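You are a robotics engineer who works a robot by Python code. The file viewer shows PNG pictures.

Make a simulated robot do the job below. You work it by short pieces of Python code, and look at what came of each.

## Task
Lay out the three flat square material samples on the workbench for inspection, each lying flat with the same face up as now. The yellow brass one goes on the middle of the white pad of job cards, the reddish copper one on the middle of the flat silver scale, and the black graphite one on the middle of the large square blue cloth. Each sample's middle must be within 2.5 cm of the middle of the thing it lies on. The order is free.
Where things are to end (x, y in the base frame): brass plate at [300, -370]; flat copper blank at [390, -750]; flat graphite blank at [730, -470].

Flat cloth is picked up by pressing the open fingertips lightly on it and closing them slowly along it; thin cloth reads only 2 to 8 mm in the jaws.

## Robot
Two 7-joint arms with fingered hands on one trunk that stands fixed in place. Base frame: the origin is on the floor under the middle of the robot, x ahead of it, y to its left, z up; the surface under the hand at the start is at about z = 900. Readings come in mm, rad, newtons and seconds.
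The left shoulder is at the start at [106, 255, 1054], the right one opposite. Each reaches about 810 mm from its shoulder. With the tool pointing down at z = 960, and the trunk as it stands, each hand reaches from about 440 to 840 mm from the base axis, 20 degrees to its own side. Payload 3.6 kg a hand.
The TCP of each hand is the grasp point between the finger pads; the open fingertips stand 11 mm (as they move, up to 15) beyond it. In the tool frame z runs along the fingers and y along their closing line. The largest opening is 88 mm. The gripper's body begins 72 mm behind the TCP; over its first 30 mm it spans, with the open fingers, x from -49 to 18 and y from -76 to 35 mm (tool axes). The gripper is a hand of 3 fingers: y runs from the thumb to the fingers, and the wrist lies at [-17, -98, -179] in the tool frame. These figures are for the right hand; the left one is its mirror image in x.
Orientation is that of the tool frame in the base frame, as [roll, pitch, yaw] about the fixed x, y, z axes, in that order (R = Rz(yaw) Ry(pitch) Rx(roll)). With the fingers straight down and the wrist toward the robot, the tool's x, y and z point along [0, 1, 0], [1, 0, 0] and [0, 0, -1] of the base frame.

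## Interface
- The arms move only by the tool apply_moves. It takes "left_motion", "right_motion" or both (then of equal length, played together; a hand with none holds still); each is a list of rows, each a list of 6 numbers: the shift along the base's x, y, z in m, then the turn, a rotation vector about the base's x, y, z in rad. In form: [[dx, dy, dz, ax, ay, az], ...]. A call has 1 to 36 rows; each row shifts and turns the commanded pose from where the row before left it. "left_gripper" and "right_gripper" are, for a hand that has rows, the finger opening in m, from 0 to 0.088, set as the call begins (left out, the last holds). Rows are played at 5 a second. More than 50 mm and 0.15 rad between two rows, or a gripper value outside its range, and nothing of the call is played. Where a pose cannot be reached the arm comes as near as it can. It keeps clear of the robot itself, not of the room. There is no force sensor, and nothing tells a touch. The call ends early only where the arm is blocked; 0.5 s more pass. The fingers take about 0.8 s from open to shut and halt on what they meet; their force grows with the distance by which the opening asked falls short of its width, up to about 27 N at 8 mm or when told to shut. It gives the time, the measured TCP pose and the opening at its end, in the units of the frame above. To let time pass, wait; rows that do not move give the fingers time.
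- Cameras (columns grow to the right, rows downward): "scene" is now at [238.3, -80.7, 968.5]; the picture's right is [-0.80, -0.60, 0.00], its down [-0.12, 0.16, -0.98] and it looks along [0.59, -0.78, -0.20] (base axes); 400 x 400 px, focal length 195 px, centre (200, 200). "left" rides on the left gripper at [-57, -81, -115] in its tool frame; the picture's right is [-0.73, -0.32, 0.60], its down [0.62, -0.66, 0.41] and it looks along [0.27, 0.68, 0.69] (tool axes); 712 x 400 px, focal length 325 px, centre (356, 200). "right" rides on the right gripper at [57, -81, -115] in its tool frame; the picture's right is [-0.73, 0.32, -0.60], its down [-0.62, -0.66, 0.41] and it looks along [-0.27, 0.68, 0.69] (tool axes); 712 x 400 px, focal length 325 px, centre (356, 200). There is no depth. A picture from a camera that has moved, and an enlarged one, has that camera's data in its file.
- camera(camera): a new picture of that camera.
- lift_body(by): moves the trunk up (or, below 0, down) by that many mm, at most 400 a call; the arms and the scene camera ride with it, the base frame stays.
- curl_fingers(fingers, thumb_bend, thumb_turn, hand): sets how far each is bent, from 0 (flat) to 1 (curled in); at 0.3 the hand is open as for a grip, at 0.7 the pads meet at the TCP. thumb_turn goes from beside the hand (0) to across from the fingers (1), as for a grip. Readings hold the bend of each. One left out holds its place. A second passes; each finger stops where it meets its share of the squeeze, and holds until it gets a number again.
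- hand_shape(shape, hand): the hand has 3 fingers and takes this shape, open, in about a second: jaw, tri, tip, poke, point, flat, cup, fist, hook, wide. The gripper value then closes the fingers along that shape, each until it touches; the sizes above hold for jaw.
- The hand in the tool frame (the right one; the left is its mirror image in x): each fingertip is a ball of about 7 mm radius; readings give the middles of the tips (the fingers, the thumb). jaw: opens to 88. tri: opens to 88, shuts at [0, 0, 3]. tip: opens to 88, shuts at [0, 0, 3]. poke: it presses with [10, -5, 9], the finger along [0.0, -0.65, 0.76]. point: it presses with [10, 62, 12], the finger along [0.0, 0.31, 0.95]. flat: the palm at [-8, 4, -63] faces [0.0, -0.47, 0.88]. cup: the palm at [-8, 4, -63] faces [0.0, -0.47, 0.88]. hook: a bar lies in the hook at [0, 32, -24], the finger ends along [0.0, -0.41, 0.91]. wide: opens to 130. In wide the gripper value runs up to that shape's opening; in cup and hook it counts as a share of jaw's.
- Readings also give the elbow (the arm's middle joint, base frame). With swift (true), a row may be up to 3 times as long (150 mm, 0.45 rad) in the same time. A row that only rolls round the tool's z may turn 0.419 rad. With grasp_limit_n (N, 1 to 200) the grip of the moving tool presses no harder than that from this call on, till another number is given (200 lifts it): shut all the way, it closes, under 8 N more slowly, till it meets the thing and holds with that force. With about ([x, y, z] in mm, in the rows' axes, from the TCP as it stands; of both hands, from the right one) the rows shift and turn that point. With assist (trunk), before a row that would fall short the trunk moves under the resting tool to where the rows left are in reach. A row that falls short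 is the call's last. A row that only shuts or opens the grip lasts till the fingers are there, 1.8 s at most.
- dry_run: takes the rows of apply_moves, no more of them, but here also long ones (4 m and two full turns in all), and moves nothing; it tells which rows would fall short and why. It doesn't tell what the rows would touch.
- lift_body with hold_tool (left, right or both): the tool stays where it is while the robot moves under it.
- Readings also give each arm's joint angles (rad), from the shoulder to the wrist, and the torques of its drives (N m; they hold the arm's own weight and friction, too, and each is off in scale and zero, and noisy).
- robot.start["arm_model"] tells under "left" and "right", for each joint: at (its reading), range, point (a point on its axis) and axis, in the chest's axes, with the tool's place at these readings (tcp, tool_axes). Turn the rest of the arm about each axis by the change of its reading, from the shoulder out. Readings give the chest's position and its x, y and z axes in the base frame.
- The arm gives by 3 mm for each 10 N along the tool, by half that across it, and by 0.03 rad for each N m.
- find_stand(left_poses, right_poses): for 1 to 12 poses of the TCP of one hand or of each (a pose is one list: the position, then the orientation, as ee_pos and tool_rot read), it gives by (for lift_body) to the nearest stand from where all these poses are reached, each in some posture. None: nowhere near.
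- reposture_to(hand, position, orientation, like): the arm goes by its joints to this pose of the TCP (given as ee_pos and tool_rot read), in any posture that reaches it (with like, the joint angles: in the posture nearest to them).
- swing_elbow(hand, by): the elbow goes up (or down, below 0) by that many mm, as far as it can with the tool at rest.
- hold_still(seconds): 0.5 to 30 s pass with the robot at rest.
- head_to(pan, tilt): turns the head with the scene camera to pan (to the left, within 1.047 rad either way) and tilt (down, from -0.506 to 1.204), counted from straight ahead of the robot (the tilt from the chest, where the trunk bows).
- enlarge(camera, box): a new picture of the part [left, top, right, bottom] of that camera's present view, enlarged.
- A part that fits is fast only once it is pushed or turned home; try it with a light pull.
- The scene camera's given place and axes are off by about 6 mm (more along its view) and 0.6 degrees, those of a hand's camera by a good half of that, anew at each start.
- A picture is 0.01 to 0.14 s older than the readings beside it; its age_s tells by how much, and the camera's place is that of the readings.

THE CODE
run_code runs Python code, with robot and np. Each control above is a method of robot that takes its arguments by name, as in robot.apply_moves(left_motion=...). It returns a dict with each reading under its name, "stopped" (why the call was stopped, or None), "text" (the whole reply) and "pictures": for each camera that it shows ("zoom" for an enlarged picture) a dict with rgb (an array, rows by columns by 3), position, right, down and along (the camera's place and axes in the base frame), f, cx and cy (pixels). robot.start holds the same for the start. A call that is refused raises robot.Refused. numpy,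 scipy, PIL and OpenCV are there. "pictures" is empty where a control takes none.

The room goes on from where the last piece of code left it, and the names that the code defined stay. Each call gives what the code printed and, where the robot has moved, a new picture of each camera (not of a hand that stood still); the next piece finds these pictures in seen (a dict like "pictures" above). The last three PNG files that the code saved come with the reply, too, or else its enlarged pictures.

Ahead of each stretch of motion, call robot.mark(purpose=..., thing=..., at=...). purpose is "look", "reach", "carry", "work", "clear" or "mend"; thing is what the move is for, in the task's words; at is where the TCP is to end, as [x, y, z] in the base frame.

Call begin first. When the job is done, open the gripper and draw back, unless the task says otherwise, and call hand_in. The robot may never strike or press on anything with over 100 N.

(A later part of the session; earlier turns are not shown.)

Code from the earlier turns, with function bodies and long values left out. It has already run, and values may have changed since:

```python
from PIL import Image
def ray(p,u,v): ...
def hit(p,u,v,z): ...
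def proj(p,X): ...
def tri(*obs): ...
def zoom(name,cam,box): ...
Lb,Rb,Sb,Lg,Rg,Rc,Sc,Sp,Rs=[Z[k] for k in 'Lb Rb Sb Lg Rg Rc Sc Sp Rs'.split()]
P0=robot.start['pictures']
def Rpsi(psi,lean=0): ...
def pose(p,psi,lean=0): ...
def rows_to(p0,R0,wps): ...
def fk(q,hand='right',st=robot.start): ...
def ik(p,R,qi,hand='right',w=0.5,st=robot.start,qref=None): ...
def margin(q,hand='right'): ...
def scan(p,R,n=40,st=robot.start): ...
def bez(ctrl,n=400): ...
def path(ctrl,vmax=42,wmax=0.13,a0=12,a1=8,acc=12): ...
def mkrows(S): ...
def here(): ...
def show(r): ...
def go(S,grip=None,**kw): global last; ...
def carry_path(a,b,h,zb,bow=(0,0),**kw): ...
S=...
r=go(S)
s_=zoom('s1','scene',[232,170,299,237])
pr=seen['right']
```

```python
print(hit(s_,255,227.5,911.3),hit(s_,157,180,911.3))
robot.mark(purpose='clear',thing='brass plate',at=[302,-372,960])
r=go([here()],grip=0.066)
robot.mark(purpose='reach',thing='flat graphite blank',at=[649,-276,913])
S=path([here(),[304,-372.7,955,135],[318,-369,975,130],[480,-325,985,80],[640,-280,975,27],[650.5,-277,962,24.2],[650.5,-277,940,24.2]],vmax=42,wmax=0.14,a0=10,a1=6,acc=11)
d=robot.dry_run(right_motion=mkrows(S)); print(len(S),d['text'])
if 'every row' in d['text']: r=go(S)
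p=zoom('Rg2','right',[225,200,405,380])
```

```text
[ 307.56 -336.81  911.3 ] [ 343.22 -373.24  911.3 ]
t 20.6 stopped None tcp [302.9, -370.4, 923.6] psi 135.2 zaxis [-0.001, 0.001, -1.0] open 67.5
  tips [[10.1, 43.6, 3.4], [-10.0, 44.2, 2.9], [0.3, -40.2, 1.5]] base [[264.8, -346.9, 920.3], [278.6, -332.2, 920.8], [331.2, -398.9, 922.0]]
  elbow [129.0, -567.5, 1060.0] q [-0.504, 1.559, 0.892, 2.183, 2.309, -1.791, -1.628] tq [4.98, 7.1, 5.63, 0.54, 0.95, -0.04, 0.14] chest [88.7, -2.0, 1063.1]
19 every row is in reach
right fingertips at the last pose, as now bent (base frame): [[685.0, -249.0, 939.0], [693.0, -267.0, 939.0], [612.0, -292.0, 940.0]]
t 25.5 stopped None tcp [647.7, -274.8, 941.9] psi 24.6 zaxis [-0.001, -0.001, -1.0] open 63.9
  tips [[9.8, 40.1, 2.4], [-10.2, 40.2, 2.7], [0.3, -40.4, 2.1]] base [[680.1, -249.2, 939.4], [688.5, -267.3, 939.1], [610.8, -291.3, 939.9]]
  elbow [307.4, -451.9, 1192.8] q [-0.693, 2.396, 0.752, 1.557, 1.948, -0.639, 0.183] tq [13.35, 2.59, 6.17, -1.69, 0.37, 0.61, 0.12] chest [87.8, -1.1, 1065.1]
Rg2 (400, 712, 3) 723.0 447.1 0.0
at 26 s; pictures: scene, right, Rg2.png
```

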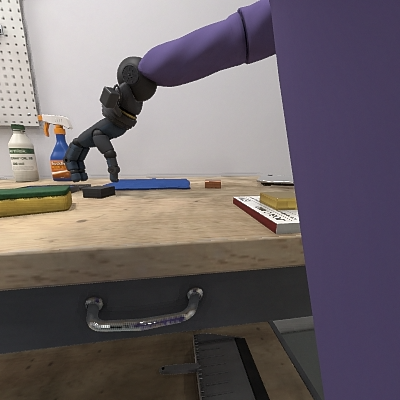

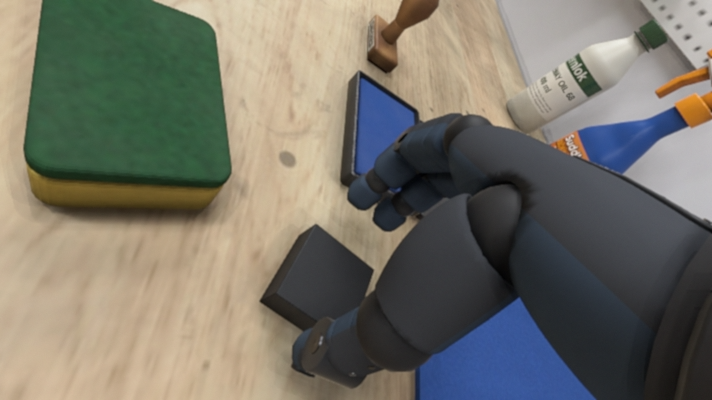

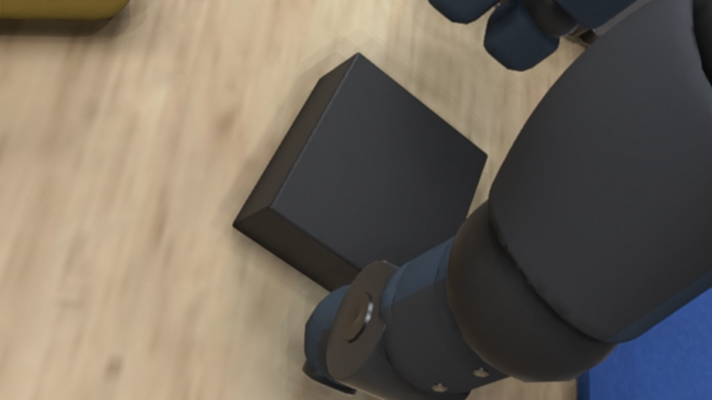

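```python
D_,A_,C_=[hit(p,u,v,918.3) for u,v in [(359,52),(488,154),(271,208)]]
print(D_,A_,C_,hit(p,232,225,900),'mid',(A_+C_)/2,np.linalg.norm(D_-A_),np.linalg.norm(D_-C_),np.degrees(np.arctan2(*(D_-C_)[[1,0]])))
for psi in (-20,-45):
    S=path([[651.5,-278,910.5,24.2],[651.5,-278,930,24.2],[656,-288,943,21],[693,-374,945,(24+psi)/2],[730,-461,943,psi+2],[734,-470,933,psi],[734,-470,914,psi]],vmax=32,wmax=0.12,a0=5,a1=3,acc=7)
    q=np.array(last['right_joint angles']); mg=[]
    for s in S: q,e,er=ik(s[:3],Rpsi(s[3]),q,w=1); mg.append(margin(q).min())
    print(psi,len(S),q,fk(q)[2][3].round(),np.array(mg),e)
    print(robot.dry_run(right_motion=mkrows(S))['text'])
# cloth corners from the start pictures
print([hit(P0['right'],u/2,v/2,903).round() for u,v in [(534,114),(757,181),(604,399)]])
```

```text
[ 659.52 -249.57  918.3 ] [ 677.47 -289.13  918.3 ] [ 619.5  -267.77  918.3 ] [ 619.05 -267.27  900.  ] mid [ 648.48 -278.45  918.3 ] 43.43956915847235 43.96568633893094 24.45425420033743
-20 13 [-0.9   2.5   0.62  0.89  1.99 -0.73  0.5 ] [ 353. -426. 1144.] [0.17 0.17 0.17 0.17 0.16 0.15 0.14 0.12 0.09 0.07 0.06 0.06 0.06] 4.843880640065447e-05
every row is in reach
right fingertips at the last pose, as now bent (base frame): [[773.0, -473.0, 913.0], [766.0, -492.0, 913.0], [694.0, -454.0, 914.0]]
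-45 16 [-0.96  2.57  0.72  0.86  1.66 -0.98  1.09] [ 367. -408. 1137.] [0.17 0.17 0.16 0.15 0.13 0.11 0.08 0.06 0.03 0.   0.   0.   0.   0.   0.   0.  ] 4.844011746068018e-05
every row is in reach
right fingertips at the last pose, as now bent (base frame): [[767.0, -490.0, 913.0], [753.0, -504.0, 913.0], [703.0, -440.0, 914.0]]
[array([ 735., -293.,  903.]), array([ 908., -473.,  903.]), array([ 556., -463.,  903.])]
at 26 s; pictures: scene
```

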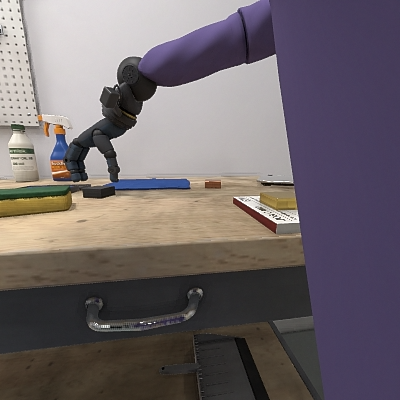

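```python
robot.mark(purpose='reach',thing='flat graphite blank',at=[649,-277,914])
S=path([here(),[650.2,-278.5,928,24.3],[650.2,-278.5,911,24.3]],a0=8,a1=4,acc=7)
r=go(S)
if abs(r['right_ee_pos'][2]-913.5)<1.8:
    r=go([here()],grip=0.0)
s_=zoom('s1','scene',[65,150,132,217]); Image.fromarray(s_['rgb']).point(lambda v:int(255*(v/255)**0.6)).resize((800,800),Image.LANCZOS).save('s1.png')
p=zoom('Rg3','right',[255,180,415,380])
```

```text
t 26.6 stopped None tcp [647.7, -277.4, 913.2] psi 24.6 zaxis [-0.001, -0.001, -1.0] open 63.9
  tips [[9.8, 40.1, 2.4], [-10.2, 40.2, 2.7], [0.3, -40.4, 2.1]] base [[680.1, -251.8, 910.7], [688.5, -269.9, 910.4], [610.8, -293.9, 911.2]]
  elbow [313.1, -454.9, 1180.0] q [-0.71, 2.393, 0.724, 1.576, 1.916, -0.586, 0.204] tq [13.36, 3.3, 5.98, -1.83, 0.36, 0.67, 0.13] chest [90.9, -0.9, 1058.2]
t 28.5 stopped None tcp [647.7, -277.3, 913.5] psi 24.6 zaxis [-0.001, -0.001, -1.0] open 34.6
  tips [[10.2, 25.9, 3.1], [-9.4, 26.3, 2.8], [0.3, -27.4, 1.3]] base [[667.0, -257.2, 910.4], [675.5, -274.9, 910.7], [622.7, -288.4, 912.2]]
  elbow [313.1, -454.9, 1180.0] q [-0.709, 2.393, 0.724, 1.576, 1.916, -0.588, 0.204] tq [12.62, 3.16, 6.24, -2.18, 0.46, 0.45, 0.09] chest [90.9, -0.9, 1058.2]
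s1 (400, 400, 3) 1161.8 806.0 298.5
Rg3 (400, 712, 3) 650.7 398.0 40.0
at 28 s; pictures: scene, right, s1.png, Rg3.png
```

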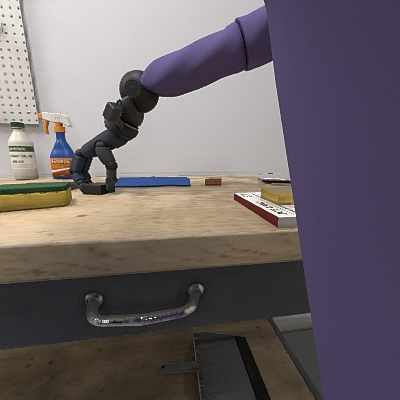

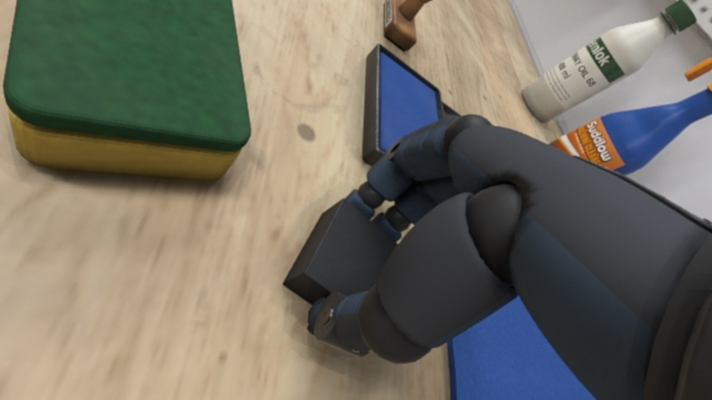

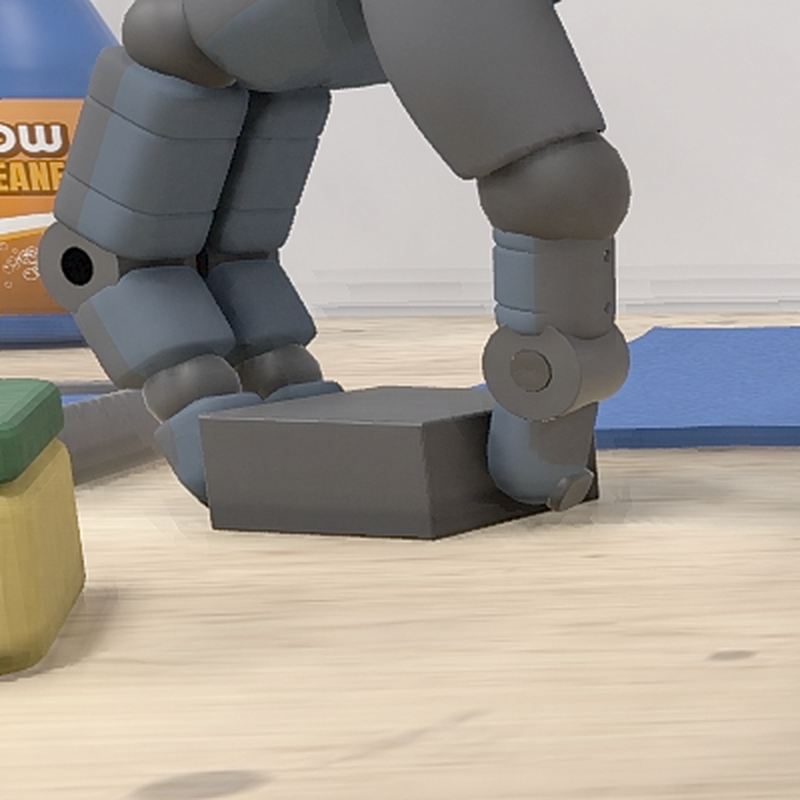

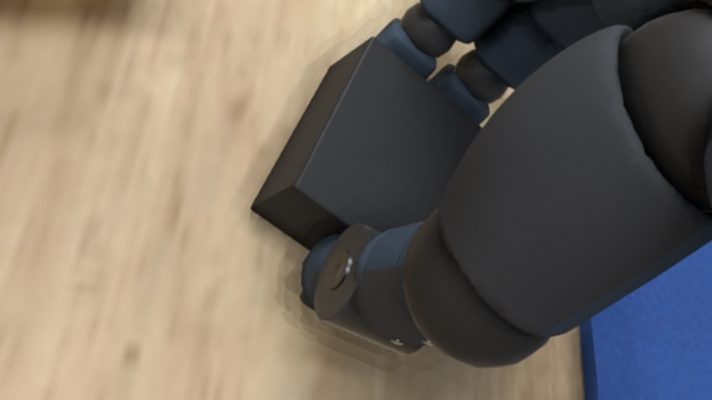

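```python
robot.mark(purpose='carry',thing='flat graphite blank',at=[731,-469,917])
psi=-45
S=path([here(),[650.2,-278.5,930,24.3],[655,-288,942,21],[692,-374,944,(24+psi)/2],[729,-461,942,psi+2],[733,-470.5,933,psi],[733,-470.5,914.8,psi]],vmax=30,wmax=0.12,a0=5,a1=3,acc=7)
d=robot.dry_run(right_motion=mkrows(S)); print(len(S),d['text'])
if 'every row' in d['text']: r=go(S)
s_=zoom('s1','scene',[110,140,200,230]); Image.fromarray(s_['rgb']).point(lambda v:int(255*(v/255)**0.7)).resize((800,800),Image.LANCZOS).save('s1.png')
p=zoom('Rg4','right',[255,180,415,380])
```

```text
16 every row is in reach
right fingertips at the last pose, as now bent (base frame): [[757.0, -481.0, 914.0], [743.0, -495.0, 914.0], [712.0, -450.0, 915.0]]
t 32.3 stopped None tcp [731.6, -469.4, 918.7] psi -45.0 zaxis [-0.0, -0.004, -1.0] open 33.7
  tips [[10.2, 25.9, 3.1], [-9.4, 26.3, 2.8], [0.0, -27.1, 3.1]] base [[757.1, -480.5, 915.6], [743.5, -494.7, 916.0], [712.4, -450.2, 915.5]]
  elbow [361.5, -411.3, 1146.5] q [-0.915, 2.555, 0.696, 0.911, 1.656, -0.981, 1.114] tq [14.73, 2.73, 4.58, -2.89, 0.28, 0.34, 0.06] chest [90.6, -1.3, 1056.5]
s1 (400, 400, 3) 864.9 400.0 266.7
Rg4 (400, 712, 3) 650.7 398.0 40.0
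at 32 s; pictures: scene, right, s1.png, Rg4.png
```

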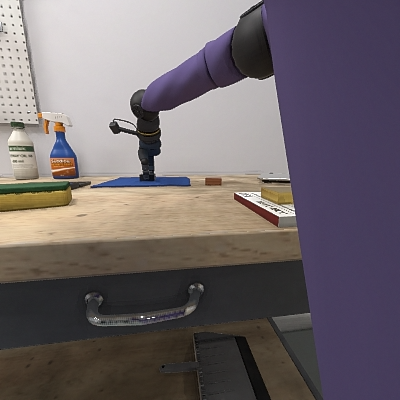

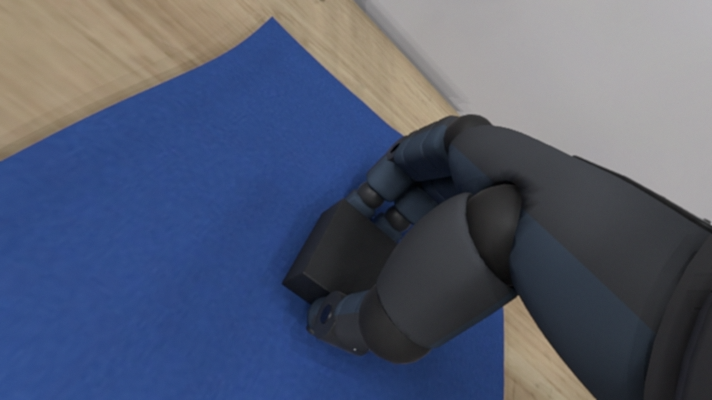

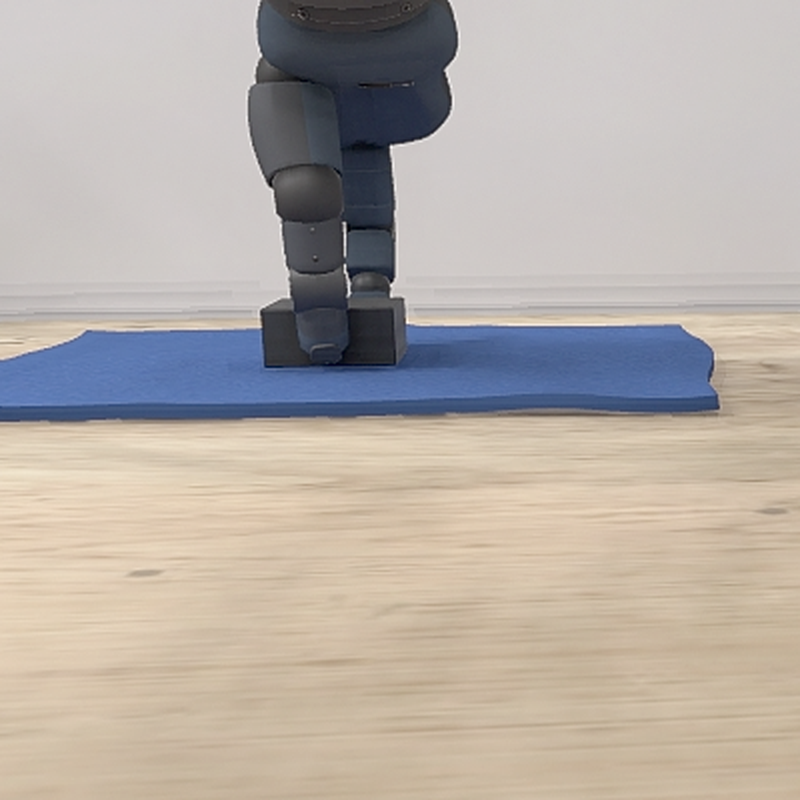

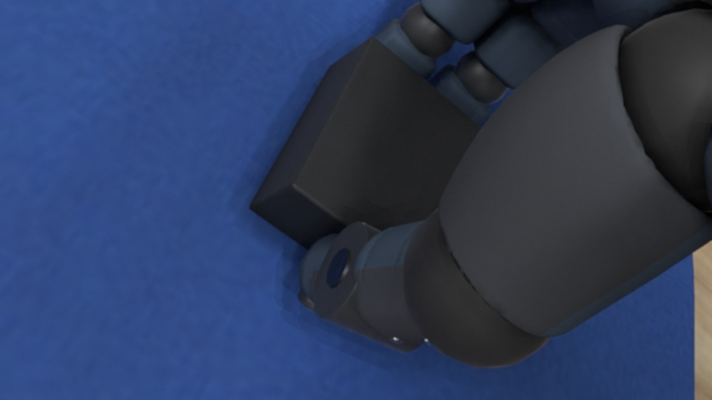

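```python
c4=hit(seen['right'],273,16,904); print(c4,(c4[:2]+[734,-293]+np.array([907,-473])+[556,-463])/4)
Sc_=path([here(),[733,-470.5,945,-45],[720,-475,962,-46],[635,-503,966,-51],[545,-534,962,-57],[535.5,-537.3,954,-57.5],[535.5,-537.3,940,-57.5]],vmax=42,wmax=0.14,a0=10,a1=6,acc=11)
q1=np.array(last['right_joint angles'])
for s in np.vstack([Sc_,[535.5,-537.3,911,-57.5]]): q1,e,er=ik(s[:3],Rpsi(s[3]),q1,w=1)
print(q1,fk(q1)[2][3].round())
for psi in (-90,-75,-57.5,-45,-30,-15,0,15):
    S=path([[535.5,-537.3,911,-57.5],[535.5,-537.3,935,-57.5],[528,-548,955,-57.5+0.05*(psi+57.5)],[463,-644,958,(psi-57.5)/2],[397,-741,957,psi],[392,-751,948,psi],[392,-751,930,psi]],vmax=28,wmax=0.12,a0=5,a1=3,acc=6)
    q=q1.copy(); mg=[];zs=[]
    for s in S: q,e,er=ik(s[:3],Rpsi(s[3]),q,w=1); mg.append(margin(q).min()); zs.append(fk(q)[2][3][2])
    print(psi,len(S),q,fk(q)[2][3].round(),round(min(zs)),round(min(mg),2),round(e,2))
```

```text
[ 901.34 -476.72  904.  ] [ 774.59 -426.43]
[-0.29  1.98  0.36  1.8   1.21 -1.24  1.57] [ 197. -537. 1156.]
-90 15 [ 0.14  1.33  0.57  1.47  0.62 -1.78  1.11] [ 126. -561.  994.] 994 0.19 0.0
-75 15 [ 0.08  1.26  0.74  1.51  0.63 -1.69  0.82] [ 117. -557.  974.] 974 0.26 0.0
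-57.5 15 [ 0.05  1.2   0.86  1.5   0.74 -1.6   0.48] [ 110. -553.  961.] 961 0.34 0.0
-45 15 [ 0.05  1.19  0.91  1.45  0.85 -1.55  0.23] [ 108. -553.  958.] 958 0.38 0.0
-30 15 [ 0.07  1.2   0.93  1.36  1.01 -1.52 -0.08] [ 109. -554.  963.] 963 0.43 0.0
-15 15 [ 0.1   1.25  0.91  1.22  1.18 -1.52 -0.38] [ 114. -558.  975.] 975 0.46 0.0
0 15 [ 0.14  1.33  0.81  1.04  1.39 -1.54 -0.69] [ 122. -562.  999.] 984 0.45 0.0
15 17 [ 0.14  1.51  0.5   0.8   1.8  -1.5  -1.04] [ 132. -567. 1047.] 989 0.45 0.0
at 32 s; pictures: none, as the robot has not moved
```

```python
def sim(S,q,st_=robot.start):
    zs=[];mg=[];es=[]
    for s in S:
        q,e,er=ik(np.array(s[:3]),Rpsi(s[3]),q,w=1,st=st_); zs.append(fk(q,st=st_)[2][3][2]); mg.append(margin(q).min()); es.append(e)
    return q,fk(q,st=st_)[2][3].round(),round(min(zs)),round(min(mg),2),round(max(es),1)
def to_copper(pg): return path([here(),[733,-470.5,945,-45],[720,-475,962,-45+0.05*(pg+45)],[635,-503,966,(pg-45)/2],[545,-534,962,pg],[535.5,-537.3,954,pg],[535.5,-537.3,940,pg]],vmax=42,wmax=0.14,a0=10,a1=6,acc=11)
def to_scale(pg,psi): return path([[535.5,-537.3,911,pg],[535.5,-537.3,935,pg],[528,-548,955,pg+0.05*(psi-pg)],[463,-644,958,(psi+pg)/2],[397,-741,957,psi],[392,-751,948,psi],[392,-751,930,psi]],vmax=28,wmax=0.12,a0=5,a1=3,acc=6)
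for pg,ps in [(32.5,(25,15,0,-20,-45)),(-57.5,(-100,-115,-135))]:
    o=sim(np.vstack([to_copper(pg),[535.5,-537.3,911,pg]]),np.array(last['right_joint angles'])); print('grasp',pg,o)
    for psi in ps: print('   ',psi,sim(to_scale(pg,psi),o[0]))
```

```text
grasp 32.5 (array([-0.69,  1.74,  0.9 ,  1.38,  2.09, -1.07, -0.73]), array([ 176., -558., 1085.]), 1085, np.float64(0.0), np.float64(0.0))
    25 (array([-0.64,  1.67,  0.97,  0.57,  2.15, -1.53, -1.33]), array([ 160., -562., 1078.]), 1067, np.float64(0.44), np.float64(0.0))
    15 (array([-0.49,  1.54,  1.03,  0.8 ,  1.89, -1.46, -1.05]), array([ 128., -567., 1056.]), 1055, np.float64(0.48), np.float64(0.0))
    0 (array([-0.44,  1.41,  1.13,  1.04,  1.63, -1.39, -0.68]), array([ 102., -567., 1028.]), 1028, np.float64(0.48), np.float64(0.0))
    -20 (array([-0.46,  1.32,  1.19,  1.27,  1.36, -1.33, -0.22]), array([  83., -563., 1008.]), 1008, np.float64(0.48), np.float64(0.0))
    -45 (array([-0.49,  1.3 ,  1.18,  1.45,  1.06, -1.37,  0.35]), array([  76., -562., 1002.]), 1002, np.float64(0.48), np.float64(0.0))
grasp -57.5 (array([-0.29,  1.98,  0.36,  1.8 ,  1.21, -1.24,  1.57]), array([ 197., -537., 1156.]), 1142, np.float64(0.0), np.float64(0.0))
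    -100 (array([ 0.22,  1.41,  0.4 ,  1.42,  0.67, -1.83,  1.31]), array([ 133., -564., 1015.]), 1015, np.float64(0.16), np.float64(0.0))
    -115 (array([ 0.06,  1.74,  0.13,  1.31,  1.1 , -1.69,  1.74]), array([ 144., -561., 1104.]), 1104, np.float64(0.28), np.float64(0.0))
    -135 (array([-0.32,  1.92,  0.25,  1.1 ,  1.4 , -1.71,  2.  ]), array([ 190., -545., 1137.]), 1137, np.float64(0.26), np.float64(0.0))
at 32 s; pictures: none, as the robot has not moved
```

```python
robot.mark(purpose='clear',thing='flat graphite blank',at=[731,-469,955])
r=go([here()],grip=0.066)
robot.mark(purpose='reach',thing='flat copper blank',at=[534,-536,913])
pg=32.5
S=path([here(),[733,-470.5,948,-45],[720,-475,966,-43],[635,-503,970,(pg-45)/2-3],[545,-534,964,pg-2],[535.5,-537.3,954,pg],[535.5,-537.3,940,pg]],vmax=42,wmax=0.14,a0=10,a1=6,acc=11)
d=robot.dry_run(right_motion=mkrows(S)); print(len(S),d['text'])
if 'every row' in d['text']: r=go(S)
p=zoom('Rc2','right',[225,200,405,380])
```

```text
t 33.5 stopped None tcp [731.3, -470.0, 916.7] psi -45.0 zaxis [-0.0, -0.003, -1.0] open 66.8
  tips [[10.0, 40.6, 3.8], [-9.4, 40.6, 3.7], [0.1, -42.0, 2.7]] base [[767.1, -491.6, 912.9], [753.4, -505.4, 913.1], [701.7, -440.3, 913.9]]
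  elbow [359.4, -409.4, 1143.2] q [-0.915, 2.552, 0.696, 0.915, 1.655, -0.979, 1.117] tq [15.57, 2.11, 4.24, -2.8, 0.09, 0.34, 0.11] chest [90.7, -1.4, 1056.5]
14 every row is in reach
right fingertips at the last pose, as now bent (base frame): [[563.0, -505.0, 938.0], [574.0, -522.0, 938.0], [498.0, -559.0, 939.0]]
t 36.7 stopped None tcp [534.3, -536.6, 941.2] psi 32.7 zaxis [0.004, 0.001, -1.0] open 66.8
  tips [[10.0, 40.6, 3.8], [-9.4, 40.6, 3.7], [0.1, -42.0, 2.7]] base [[563.1, -506.3, 937.5], [573.6, -522.6, 937.7], [498.9, -559.2, 938.3]]
  elbow [172.4, -559.5, 1092.0] q [-0.55, 1.737, 0.859, 1.398, 2.068, -1.138, -0.686] tq [7.65, 9.1, 6.88, 0.21, 0.78, 0.47, 0.11] chest [89.1, -2.4, 1057.9]
Rc2 (400, 712, 3) 723.0 447.1 0.0
at 37 s; pictures: scene, right, Rc2.png
```

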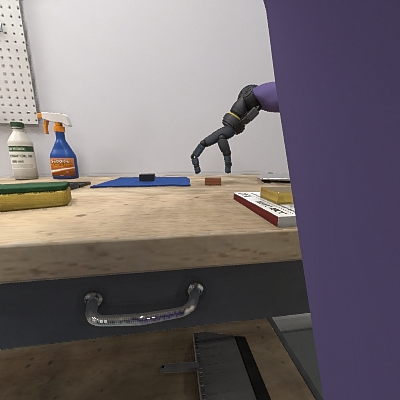

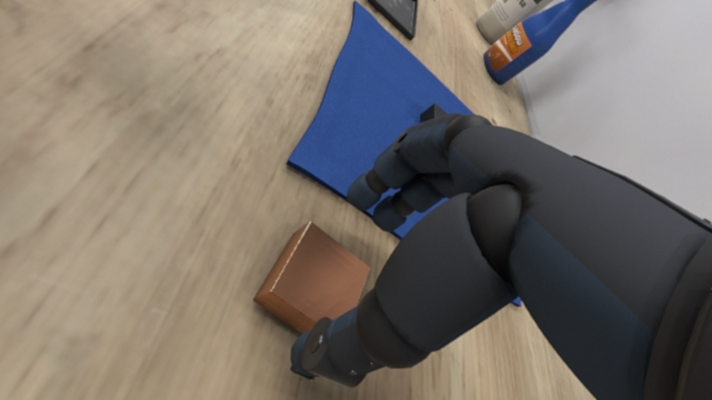

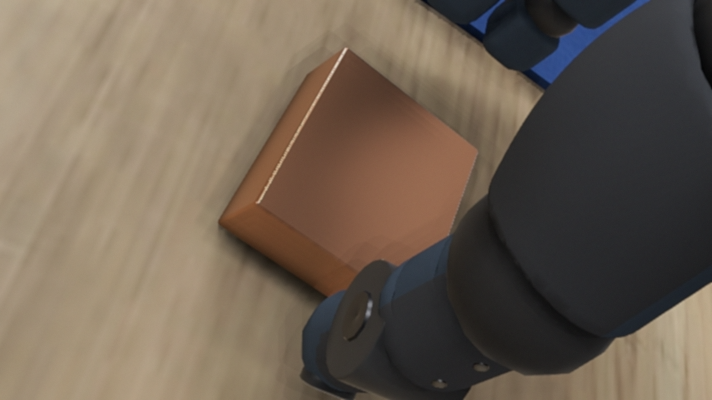

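```python
D_,A_,C_=[hit(p,u,v,918.8) for u,v in [(346,47),(478,151),(258,203)]]
print(D_,A_,C_,hit(p,218,224,900),'mid',(A_+C_)/2,np.linalg.norm(D_-A_),np.linalg.norm(D_-C_),np.degrees(np.arctan2(*(D_-C_)[[1,0]])))
pr=seen['right']
print('cloth',hit(pr,288,162,904),hit(pr,355,1,904),hit(pr,521,305,904))
s_=zoom('s1','scene',[240,150,307,217]); Image.fromarray(s_['rgb']).point(lambda v:int(255*(v/255)**0.8)).resize((1000,1000),Image.LANCZOS).save('s1.png')
print('scale edge',[hit(Rs,u,v,917.5).round() for u,v in [(95,330),(88,398),(310,220),(520,287),(562,350),(566,398)]])
```

```text
[ 538.69 -507.03  918.8 ] [ 562.2  -543.84  918.8 ] [ 502.46 -530.8   918.8 ] [ 501.62 -530.85  900.  ] mid [ 532.33 -537.32  918.8 ] 43.67589886204185 43.32392600153488 33.26097516547088
cloth [ 554.  -464.9  904. ] [ 730.82 -293.71  904.  ] [ 724.17 -642.57  904.  ]
s1 (400, 400, 3) 1161.8 -238.8 298.5
scale edge [array([ 397., -632.,  918.]), array([ 381., -636.,  918.]), array([ 464., -702.,  918.]), array([ 492., -807.,  918.]), array([ 482., -833.,  918.]), array([ 467., -836.,  918.])]
at 37 s; pictures: s1.png
```

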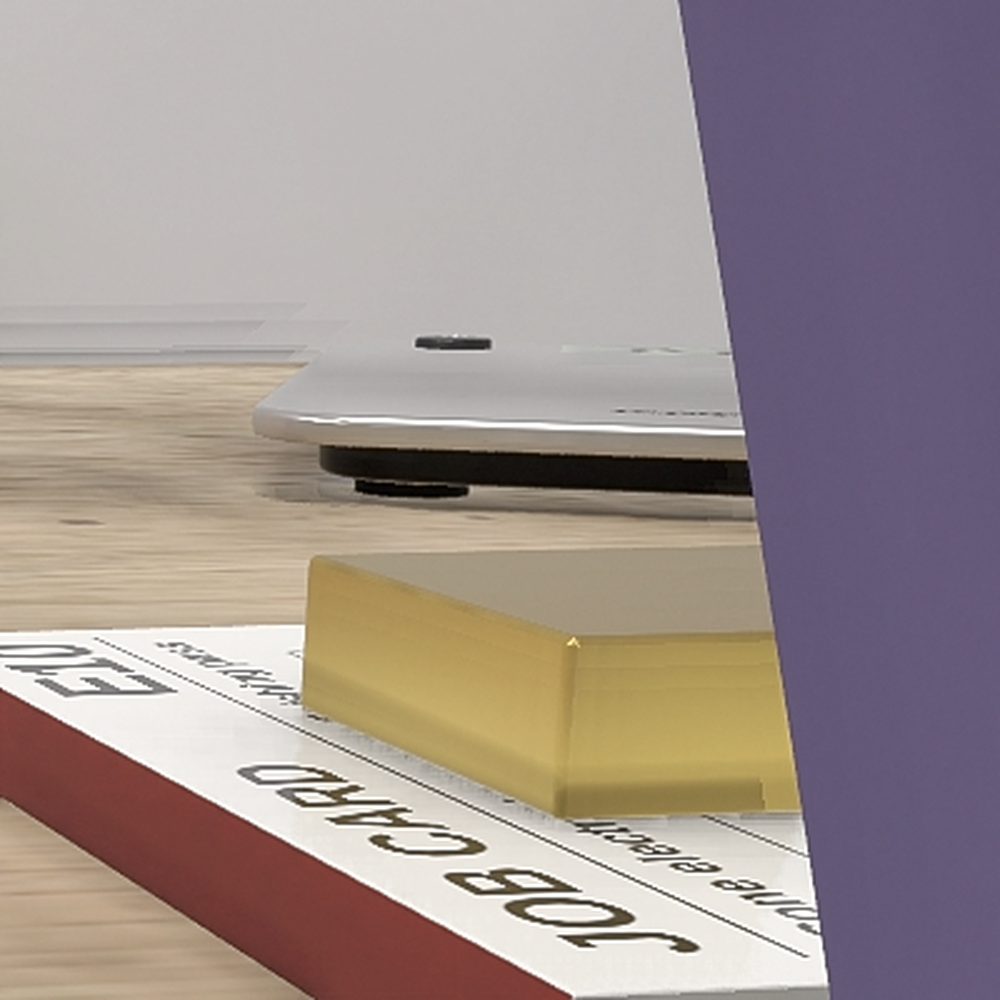

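```python
robot.mark(purpose='reach',thing='flat copper blank',at=[533,-536,913])
S=path([here(),[533.8,-537,928,32.8],[533.8,-537,911,32.8]],a0=8,a1=4,acc=7)
r=go(S)
if abs(r['right_ee_pos'][2]-913)<2:
    r=go([here()],grip=0.0)
s_=zoom('s1','scene',[180,140,247,207]); Image.fromarray(s_['rgb']).point(lambda v:int(255*(v/255)**0.6)).resize((800,800),Image.LANCZOS).save('s1.png')
p=zoom('Rc3','right',[255,180,415,380])
```

```text
t 37.7 stopped None tcp [533.3, -535.8, 912.8] psi 32.7 zaxis [0.004, 0.001, -1.0] open 66.8
  tips [[10.0, 40.6, 3.8], [-9.4, 40.6, 3.7], [0.1, -42.0, 2.7]] base [[562.1, -505.5, 909.1], [572.6, -521.8, 909.3], [497.9, -558.4, 909.9]]
  elbow [167.9, -562.1, 1082.6] q [-0.586, 1.714, 0.829, 1.426, 2.068, -1.07, -0.707] tq [7.4, 7.99, 7.03, 0.47, 0.71, 0.54, 0.07] chest [89.0, -2.3, 1058.0]
t 39.6 stopped None tcp [533.3, -535.9, 913.0] psi 32.5 zaxis [0.004, 0.001, -1.0] open 33.5
  tips [[10.1, 24.6, 4.2], [-9.9, 24.1, 4.1], [0.1, -28.2, 3.1]] base [[548.6, -514.2, 908.9], [559.0, -531.3, 909.0], [509.5, -551.0, 909.8]]
  elbow [169.2, -559.9, 1086.0] q [-0.586, 1.714, 0.829, 1.426, 2.068, -1.072, -0.707] tq [7.58, 8.82, 7.14, -0.26, 0.78, 0.39, 0.09] chest [89.0, -2.4, 1058.0]
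s1 (400, 400, 3) 1161.8 119.4 358.2
Rc3 (400, 712, 3) 650.7 398.0 40.0
at 40 s; pictures: scene, right, s1.png, Rc3.png
```

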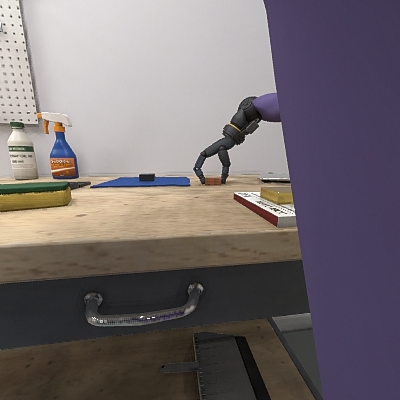

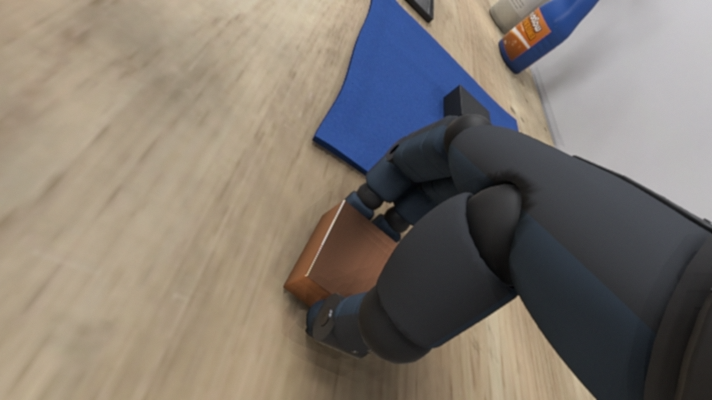

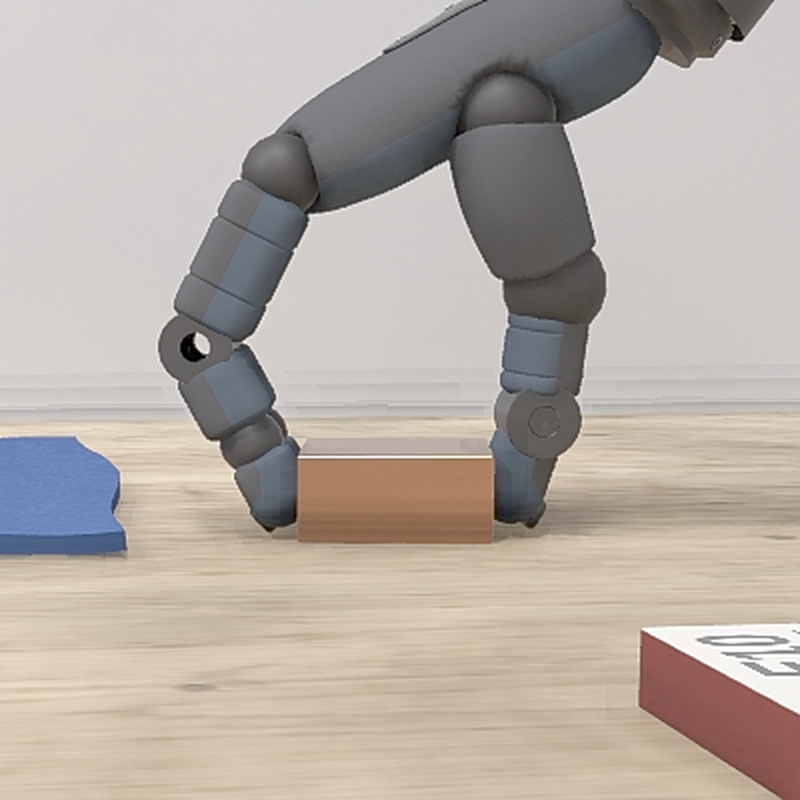

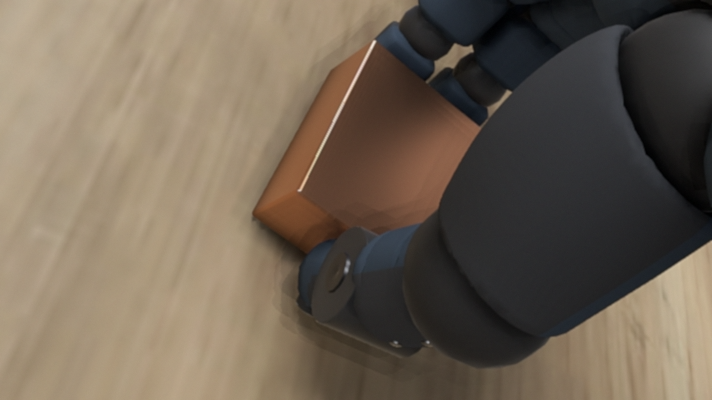

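```python
robot.mark(purpose='carry',thing='flat copper blank',at=[392,-750,930])
psi=15
S=path([here(),[533.8,-537,935,32.8],[527,-548,952,32],[463,-644,955,24],[399,-742,953,psi+1],[393,-750.5,948,psi],[393,-750.5,939,psi]],vmax=28,wmax=0.1,a0=5,a1=4,acc=6)
d=robot.dry_run(right_motion=mkrows(np.vstack([S,[393,-750.5,927,psi]]))); print(len(S),d['text'],sim(S,np.array(last['right_joint angles'])))
if 'every row' in d['text']: r=go(S)
s_=zoom('s1','scene',[240,140,307,207]); Image.fromarray(s_['rgb']).point(lambda v:int(255*(v/255)**0.8)).resize((1000,1000),Image.LANCZOS).save('s1.png')
```

```text
15 every row is in reach
right fingertips at the last pose, as now bent (base frame): [[413.0, -733.0, 925.0], [418.0, -752.0, 925.0], [364.0, -757.0, 926.0]] (array([-0.4 ,  1.55,  0.96,  0.79,  1.88, -1.48, -1.04]), array([ 131., -567., 1059.]), 1056, np.float64(0.51), np.float64(0.0))
t 43.9 stopped None tcp [392.2, -750.3, 943.5] psi 15.0 zaxis [0.002, 0.003, -1.0] open 32.9
  tips [[10.1, 24.6, 4.2], [-9.9, 24.1, 4.1], [0.1, -28.2, 3.1]] base [[413.3, -734.2, 939.4], [418.1, -753.6, 939.4], [364.9, -757.5, 940.3]]
  elbow [124.7, -567.4, 1056.4] q [-0.279, 1.525, 0.929, 0.836, 1.813, -1.515, -1.011] tq [5.25, 14.74, 6.35, 2.59, 1.11, 0.47, 0.14] chest [90.2, -2.8, 1058.8]
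s1 (400, 400, 3) 1161.8 -238.8 358.2
at 44 s; pictures: scene, right, s1.png
```

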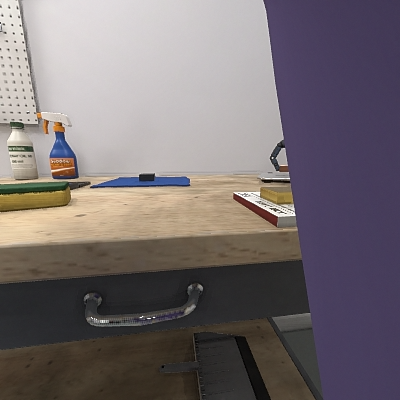

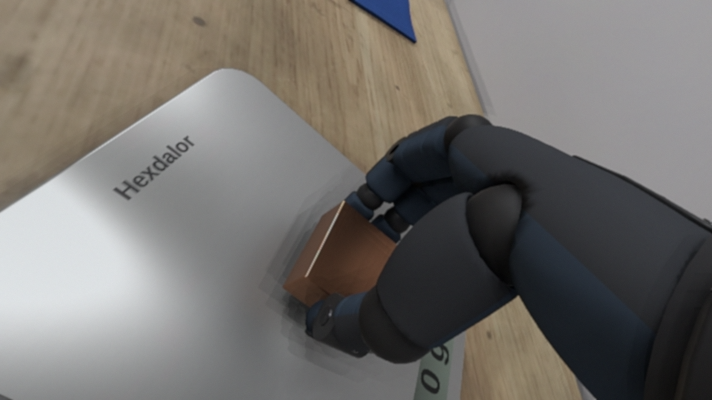

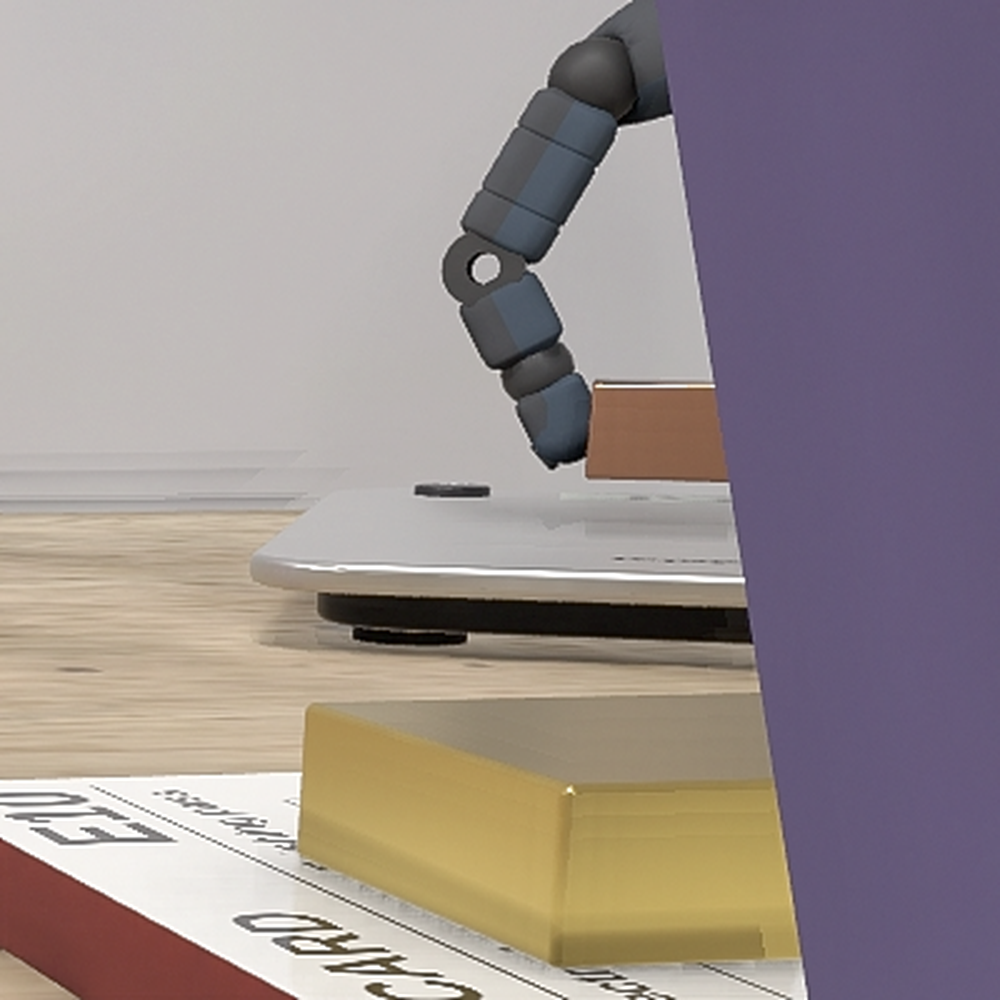

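```python
pr=seen['right']
# Hexdalor's 'r' end in both cameras
print('r',tri((pr,192,139),(s_,612/2.5,558/2.5)))
hx=np.array([np.cos(np.radians(15)),np.sin(np.radians(15))]); lx=np.array([-hx[1],hx[0]])
for z in (915,917,919):
    print(z)
    for nm,pp,pts in [('front',pr,[(0,211),(100,147),(205,77)]),('side',pr,[(265,85),(310,127),(360,172)]),('back',pr,[(465,340),(461,395)]),('frontS',Rs,[(95,330),(88,398)]),('sideS',Rs,[(310,220),(520,287)]),('backS',Rs,[(566,398)]),('logo',pr,[(118,196),(192,139)])]:
        print('   ',nm,[(round((hit(pp,u,v,z)[:2]-[390,-750])@hx,1),round((hit(pp,u,v,z)[:2]-[390,-750])@lx,1)) for u,v in pts])
z2=zoom('sc1','right',[90,50,290,215])
```

```text
r (array([ 385.7 , -657.79,  917.93]), [0.4, 0.4])
915
    front [(np.float64(-47.0), np.float64(110.6)), (np.float64(-9.2), np.float64(110.4)), (np.float64(58.8), np.float64(111.2))]
    side [(np.float64(86.9), np.float64(88.5)), (np.float64(85.2), np.float64(51.5)), (np.float64(84.5), np.float64(7.1))]
    back [(np.float64(27.7), np.float64(-111.3)), (np.float64(-5.8), np.float64(-112.3))]
    frontS [(np.float64(37.9), np.float64(110.6)), (np.float64(21.1), np.float64(110.8))]
    sideS [(np.float64(84.9), np.float64(24.7)), (np.float64(84.9), np.float64(-85.2))]
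    backS [(np.float64(52.5), np.float64(-106.9))]
    logo [(np.float64(-21.5), np.float64(91.8)), (np.float64(21.3), np.float64(90.9))]
917
    front [(np.float64(-47.4), np.float64(109.8)), (np.float64(-10.1), np.float64(109.6)), (np.float64(56.9), np.float64(110.4))]
    side [(np.float64(84.6), np.float64(88.1)), (np.float64(82.9), np.float64(51.6)), (np.float64(82.2), np.float64(7.8))]
    back [(np.float64(26.2), np.float64(-108.9)), (np.float64(-6.8), np.float64(-110.0))]
    frontS [(np.float64(37.6), np.float64(112.1)), (np.float64(20.9), np.float64(112.4))]
    sideS [(np.float64(84.3), np.float64(26.8)), (np.float64(84.3), np.float64(-82.5))]
    backS [(np.float64(52.1), np.float64(-104.1))]
    logo [(np.float64(-22.3), np.float64(91.2)), (np.float64(19.9), np.float64(90.4))]
919
    front [(np.float64(-47.9), np.float64(109.1)), (np.float64(-11.1), np.float64(108.8)), (np.float64(54.9), np.float64(109.6))]
    side [(np.float64(82.2), np.float64(87.6)), (np.float64(80.6), np.float64(51.6)), (np.float64(79.9), np.float64(8.4))]
    back [(np.float64(24.7), np.float64(-106.6)), (np.float64(-7.8), np.float64(-107.6))]
    frontS [(np.float64(37.3), np.float64(113.7)), (np.float64(20.7), np.float64(113.9))]
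    sideS [(np.float64(83.7), np.float64(28.8)), (np.float64(83.7), np.float64(-79.8))]
    backS [(np.float64(51.7), np.float64(-101.2))]
    logo [(np.float64(-23.1), np.float64(90.7)), (np.float64(18.5), np.float64(89.9))]
sc1 (400, 712, 3) 788.7 758.4 363.6
at 44 s; pictures: sc1.png
```

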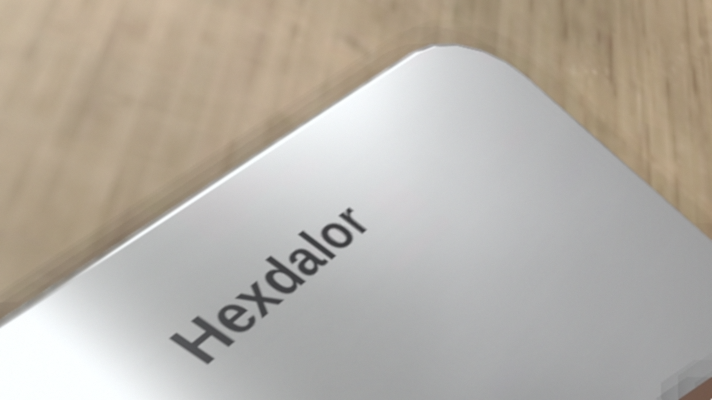

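```python
robot.mark(purpose='carry',thing='flat copper blank',at=[392,-750,930])
S=path([here(),[393,-750.3,933,15],[393,-750.3,926.3,15]],a0=5,a1=2.5,acc=4)
r=go(S)
s_=zoom('s1','scene',[240,140,307,207]); Image.fromarray(s_['rgb']).point(lambda v:int(255*(v/255)**0.8)).resize((1000,1000),Image.LANCZOS).save('s1.png')
p=zoom('Rc4','right',[250,180,470,400])
```

```text
t 44.8 stopped None tcp [390.9, -748.7, 932.0] psi 15.1 zaxis [0.003, 0.001, -1.0] open 32.9
  tips [[10.8, 24.6, 3.4], [-9.9, 24.1, 4.1], [0.1, -28.2, 3.1]] base [[411.8, -731.8, 928.7], [416.8, -752.0, 928.0], [363.7, -756.0, 928.8]]
  elbow [123.6, -567.3, 1046.3] q [-0.283, 1.503, 0.918, 0.857, 1.812, -1.492, -1.014] tq [2.92, 13.06, 4.56, 1.52, 0.9, 0.05, 0.02] chest [89.9, -2.3, 1058.9]
s1 (400, 400, 3) 1161.8 -238.8 358.2
Rc4 (400, 712, 3) 591.5 348.7 36.4
at 45 s; pictures: scene, right, s1.png, Rc4.png
```

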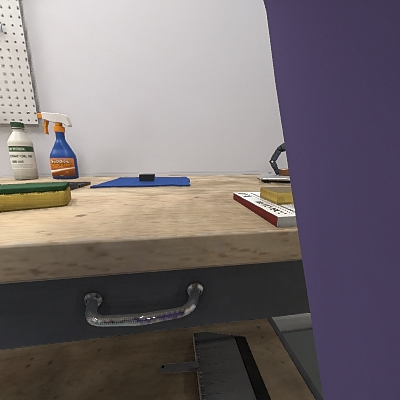

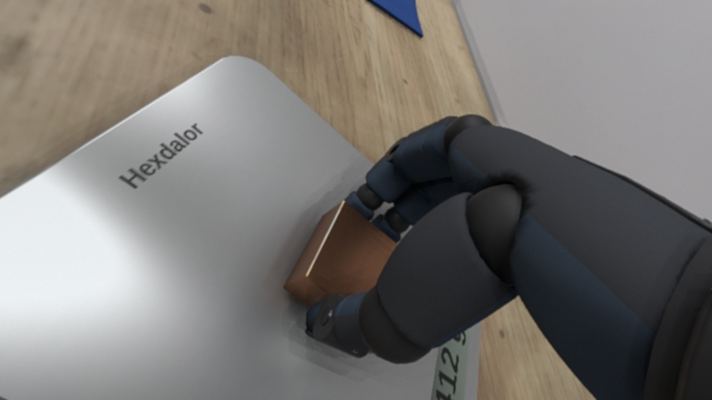

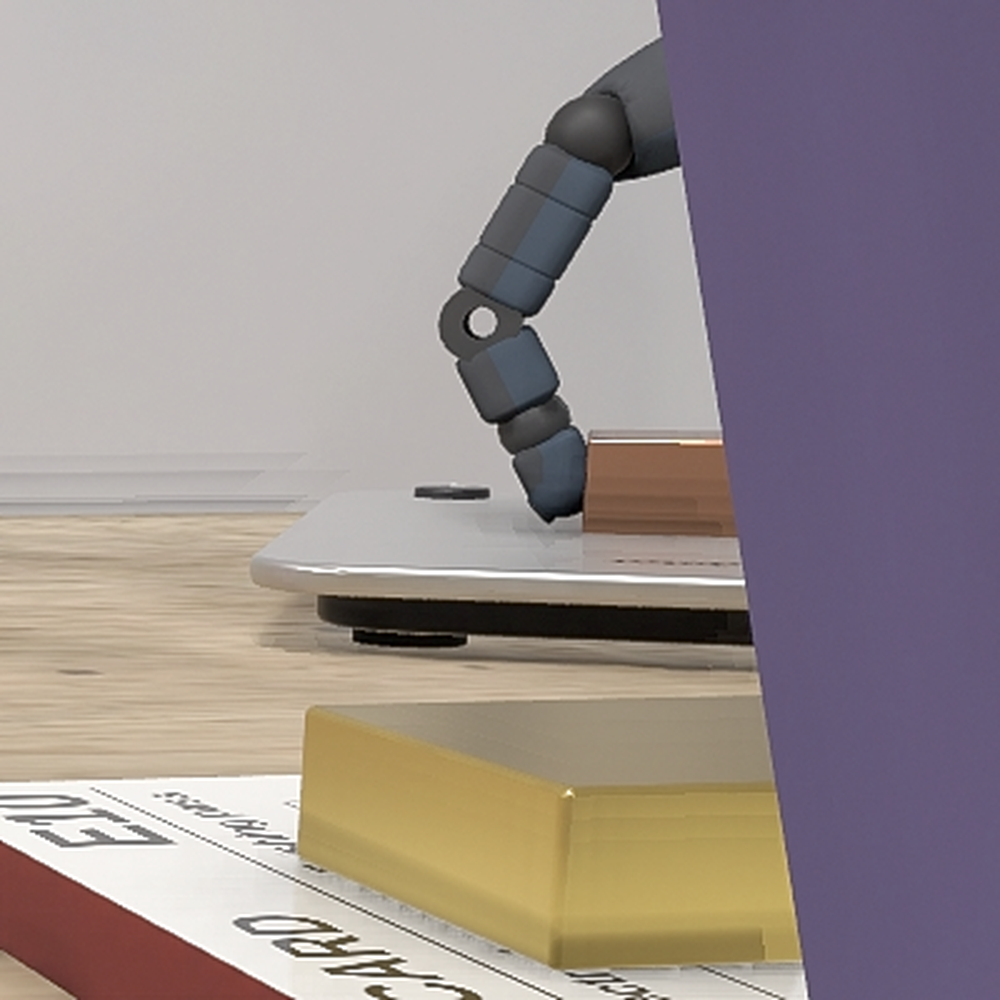

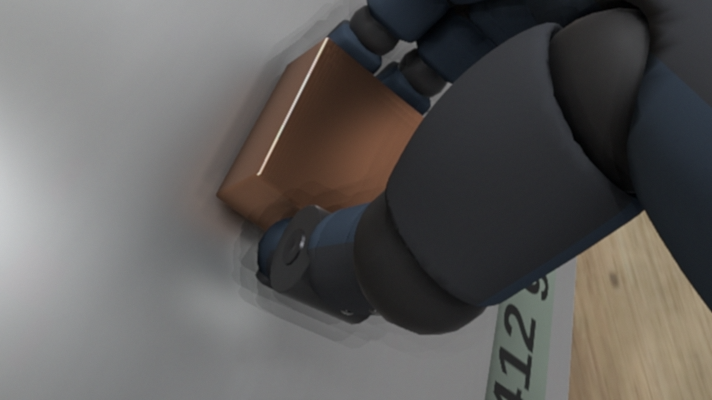

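```python
robot.mark(purpose='clear',thing='flat copper blank',at=[385,-735,1050])
r=go([here()],grip=0.070)
S=path([here(),[393,-750.3,965,15],[391,-746,1010,15],[386,-736,1048,15]],vmax=36,a0=9,a1=8,acc=11)
d=robot.dry_run(right_motion=mkrows(S)); print(len(S),d['text'])
if 'every row' in d['text']: r=go(S,grip=0.088)
```

```text
t 46.2 stopped None tcp [391.0, -748.4, 929.1] psi 15.1 zaxis [0.002, 0.004, -1.0] open 69.0
  tips [[9.8, 43.9, 2.9], [-10.0, 42.0, 3.0], [0.4, -44.4, 2.4]] base [[430.8, -727.5, 926.3], [434.2, -747.1, 926.2], [348.0, -759.6, 926.6]]
  elbow [123.6, -567.3, 1046.3] q [-0.286, 1.503, 0.909, 0.855, 1.82, -1.487, -1.016] tq [4.05, 13.61, 4.99, 1.52, 0.75, 0.25, 0.11] chest [89.9, -2.4, 1058.8]
7 every row is in reach
right fingertips at the last pose, as now bent (base frame): [[423.0, -714.0, 1047.0], [428.0, -733.0, 1047.0], [342.0, -746.0, 1048.0]]
t 48.6 stopped None tcp [383.8, -734.9, 1050.0] psi 15.1 zaxis [0.001, 0.003, -1.0] open 82.9
  tips [[10.3, 52.0, 3.2], [-9.3, 52.3, 3.3], [0.6, -51.0, 0.9]] base [[431.3, -711.4, 1046.9], [436.7, -730.3, 1046.8], [334.4, -747.6, 1049.0]]
  elbow [142.8, -564.1, 1110.2] q [-0.124, 1.686, 0.988, 0.744, 1.731, -1.724, -0.93] tq [3.73, 14.75, 4.16, 2.23, 0.91, 0.4, 0.06] chest [90.0, -2.5, 1058.8]
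at 49 s; pictures: scene, right
```

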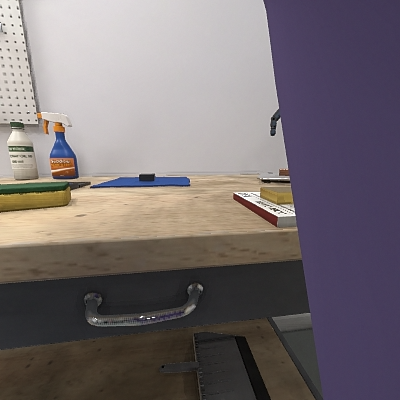

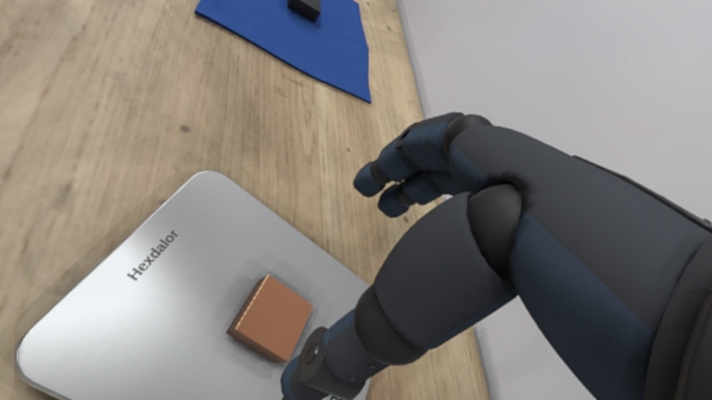

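```python
pr=seen['right']
cc=np.array([hit(pr,u,v,937.3) for u,v in [(268,274),(313,305),(288,363),(235,331)]]); print('copper',cc.mean(0))
print('scale edges',[(round((hit(pr,u,v,917)[:2]-[390,-750])@hx,1),round((hit(pr,u,v,917)[:2]-[390,-750])@lx,1)) for u,v in [(110,251),(300,232),(40,390)]])
print('cloth',[hit(pr,u,v,904).round() for u,v in [(195,11),(370,101)]],'graphite near corner',hit(pr,314,22,904).round())
s1=zoom('f1','scene',[232,160,299,227]); Image.fromarray(s1['rgb']).resize((800,800),Image.LANCZOS).save('f1.png')
s2=zoom('f2','scene',[85,125,195,235]); Image.fromarray(s2['rgb']).resize((800,800),Image.LANCZOS).save('f2.png')
l=robot.camera(camera='left')['pictures']['left']; Image.fromarray(l['rgb']).save('f3.png')
```

```text
copper [ 392.19 -751.23  937.3 ]
scale edges [(np.float64(-13.9), np.float64(111.0)), (np.float64(84.2), np.float64(11.1)), (np.float64(-85.9), np.float64(85.1))]
cloth [array([ 558., -463.,  904.]), array([ 727., -641.,  904.])] graphite near corner [ 740. -497.  904.]
f1 (400, 400, 3) 1161.8 -191.0 238.8
f2 (400, 400, 3) 707.6 418.2 272.7
at 49 s; pictures: f1.png, f2.png, f3.png
```

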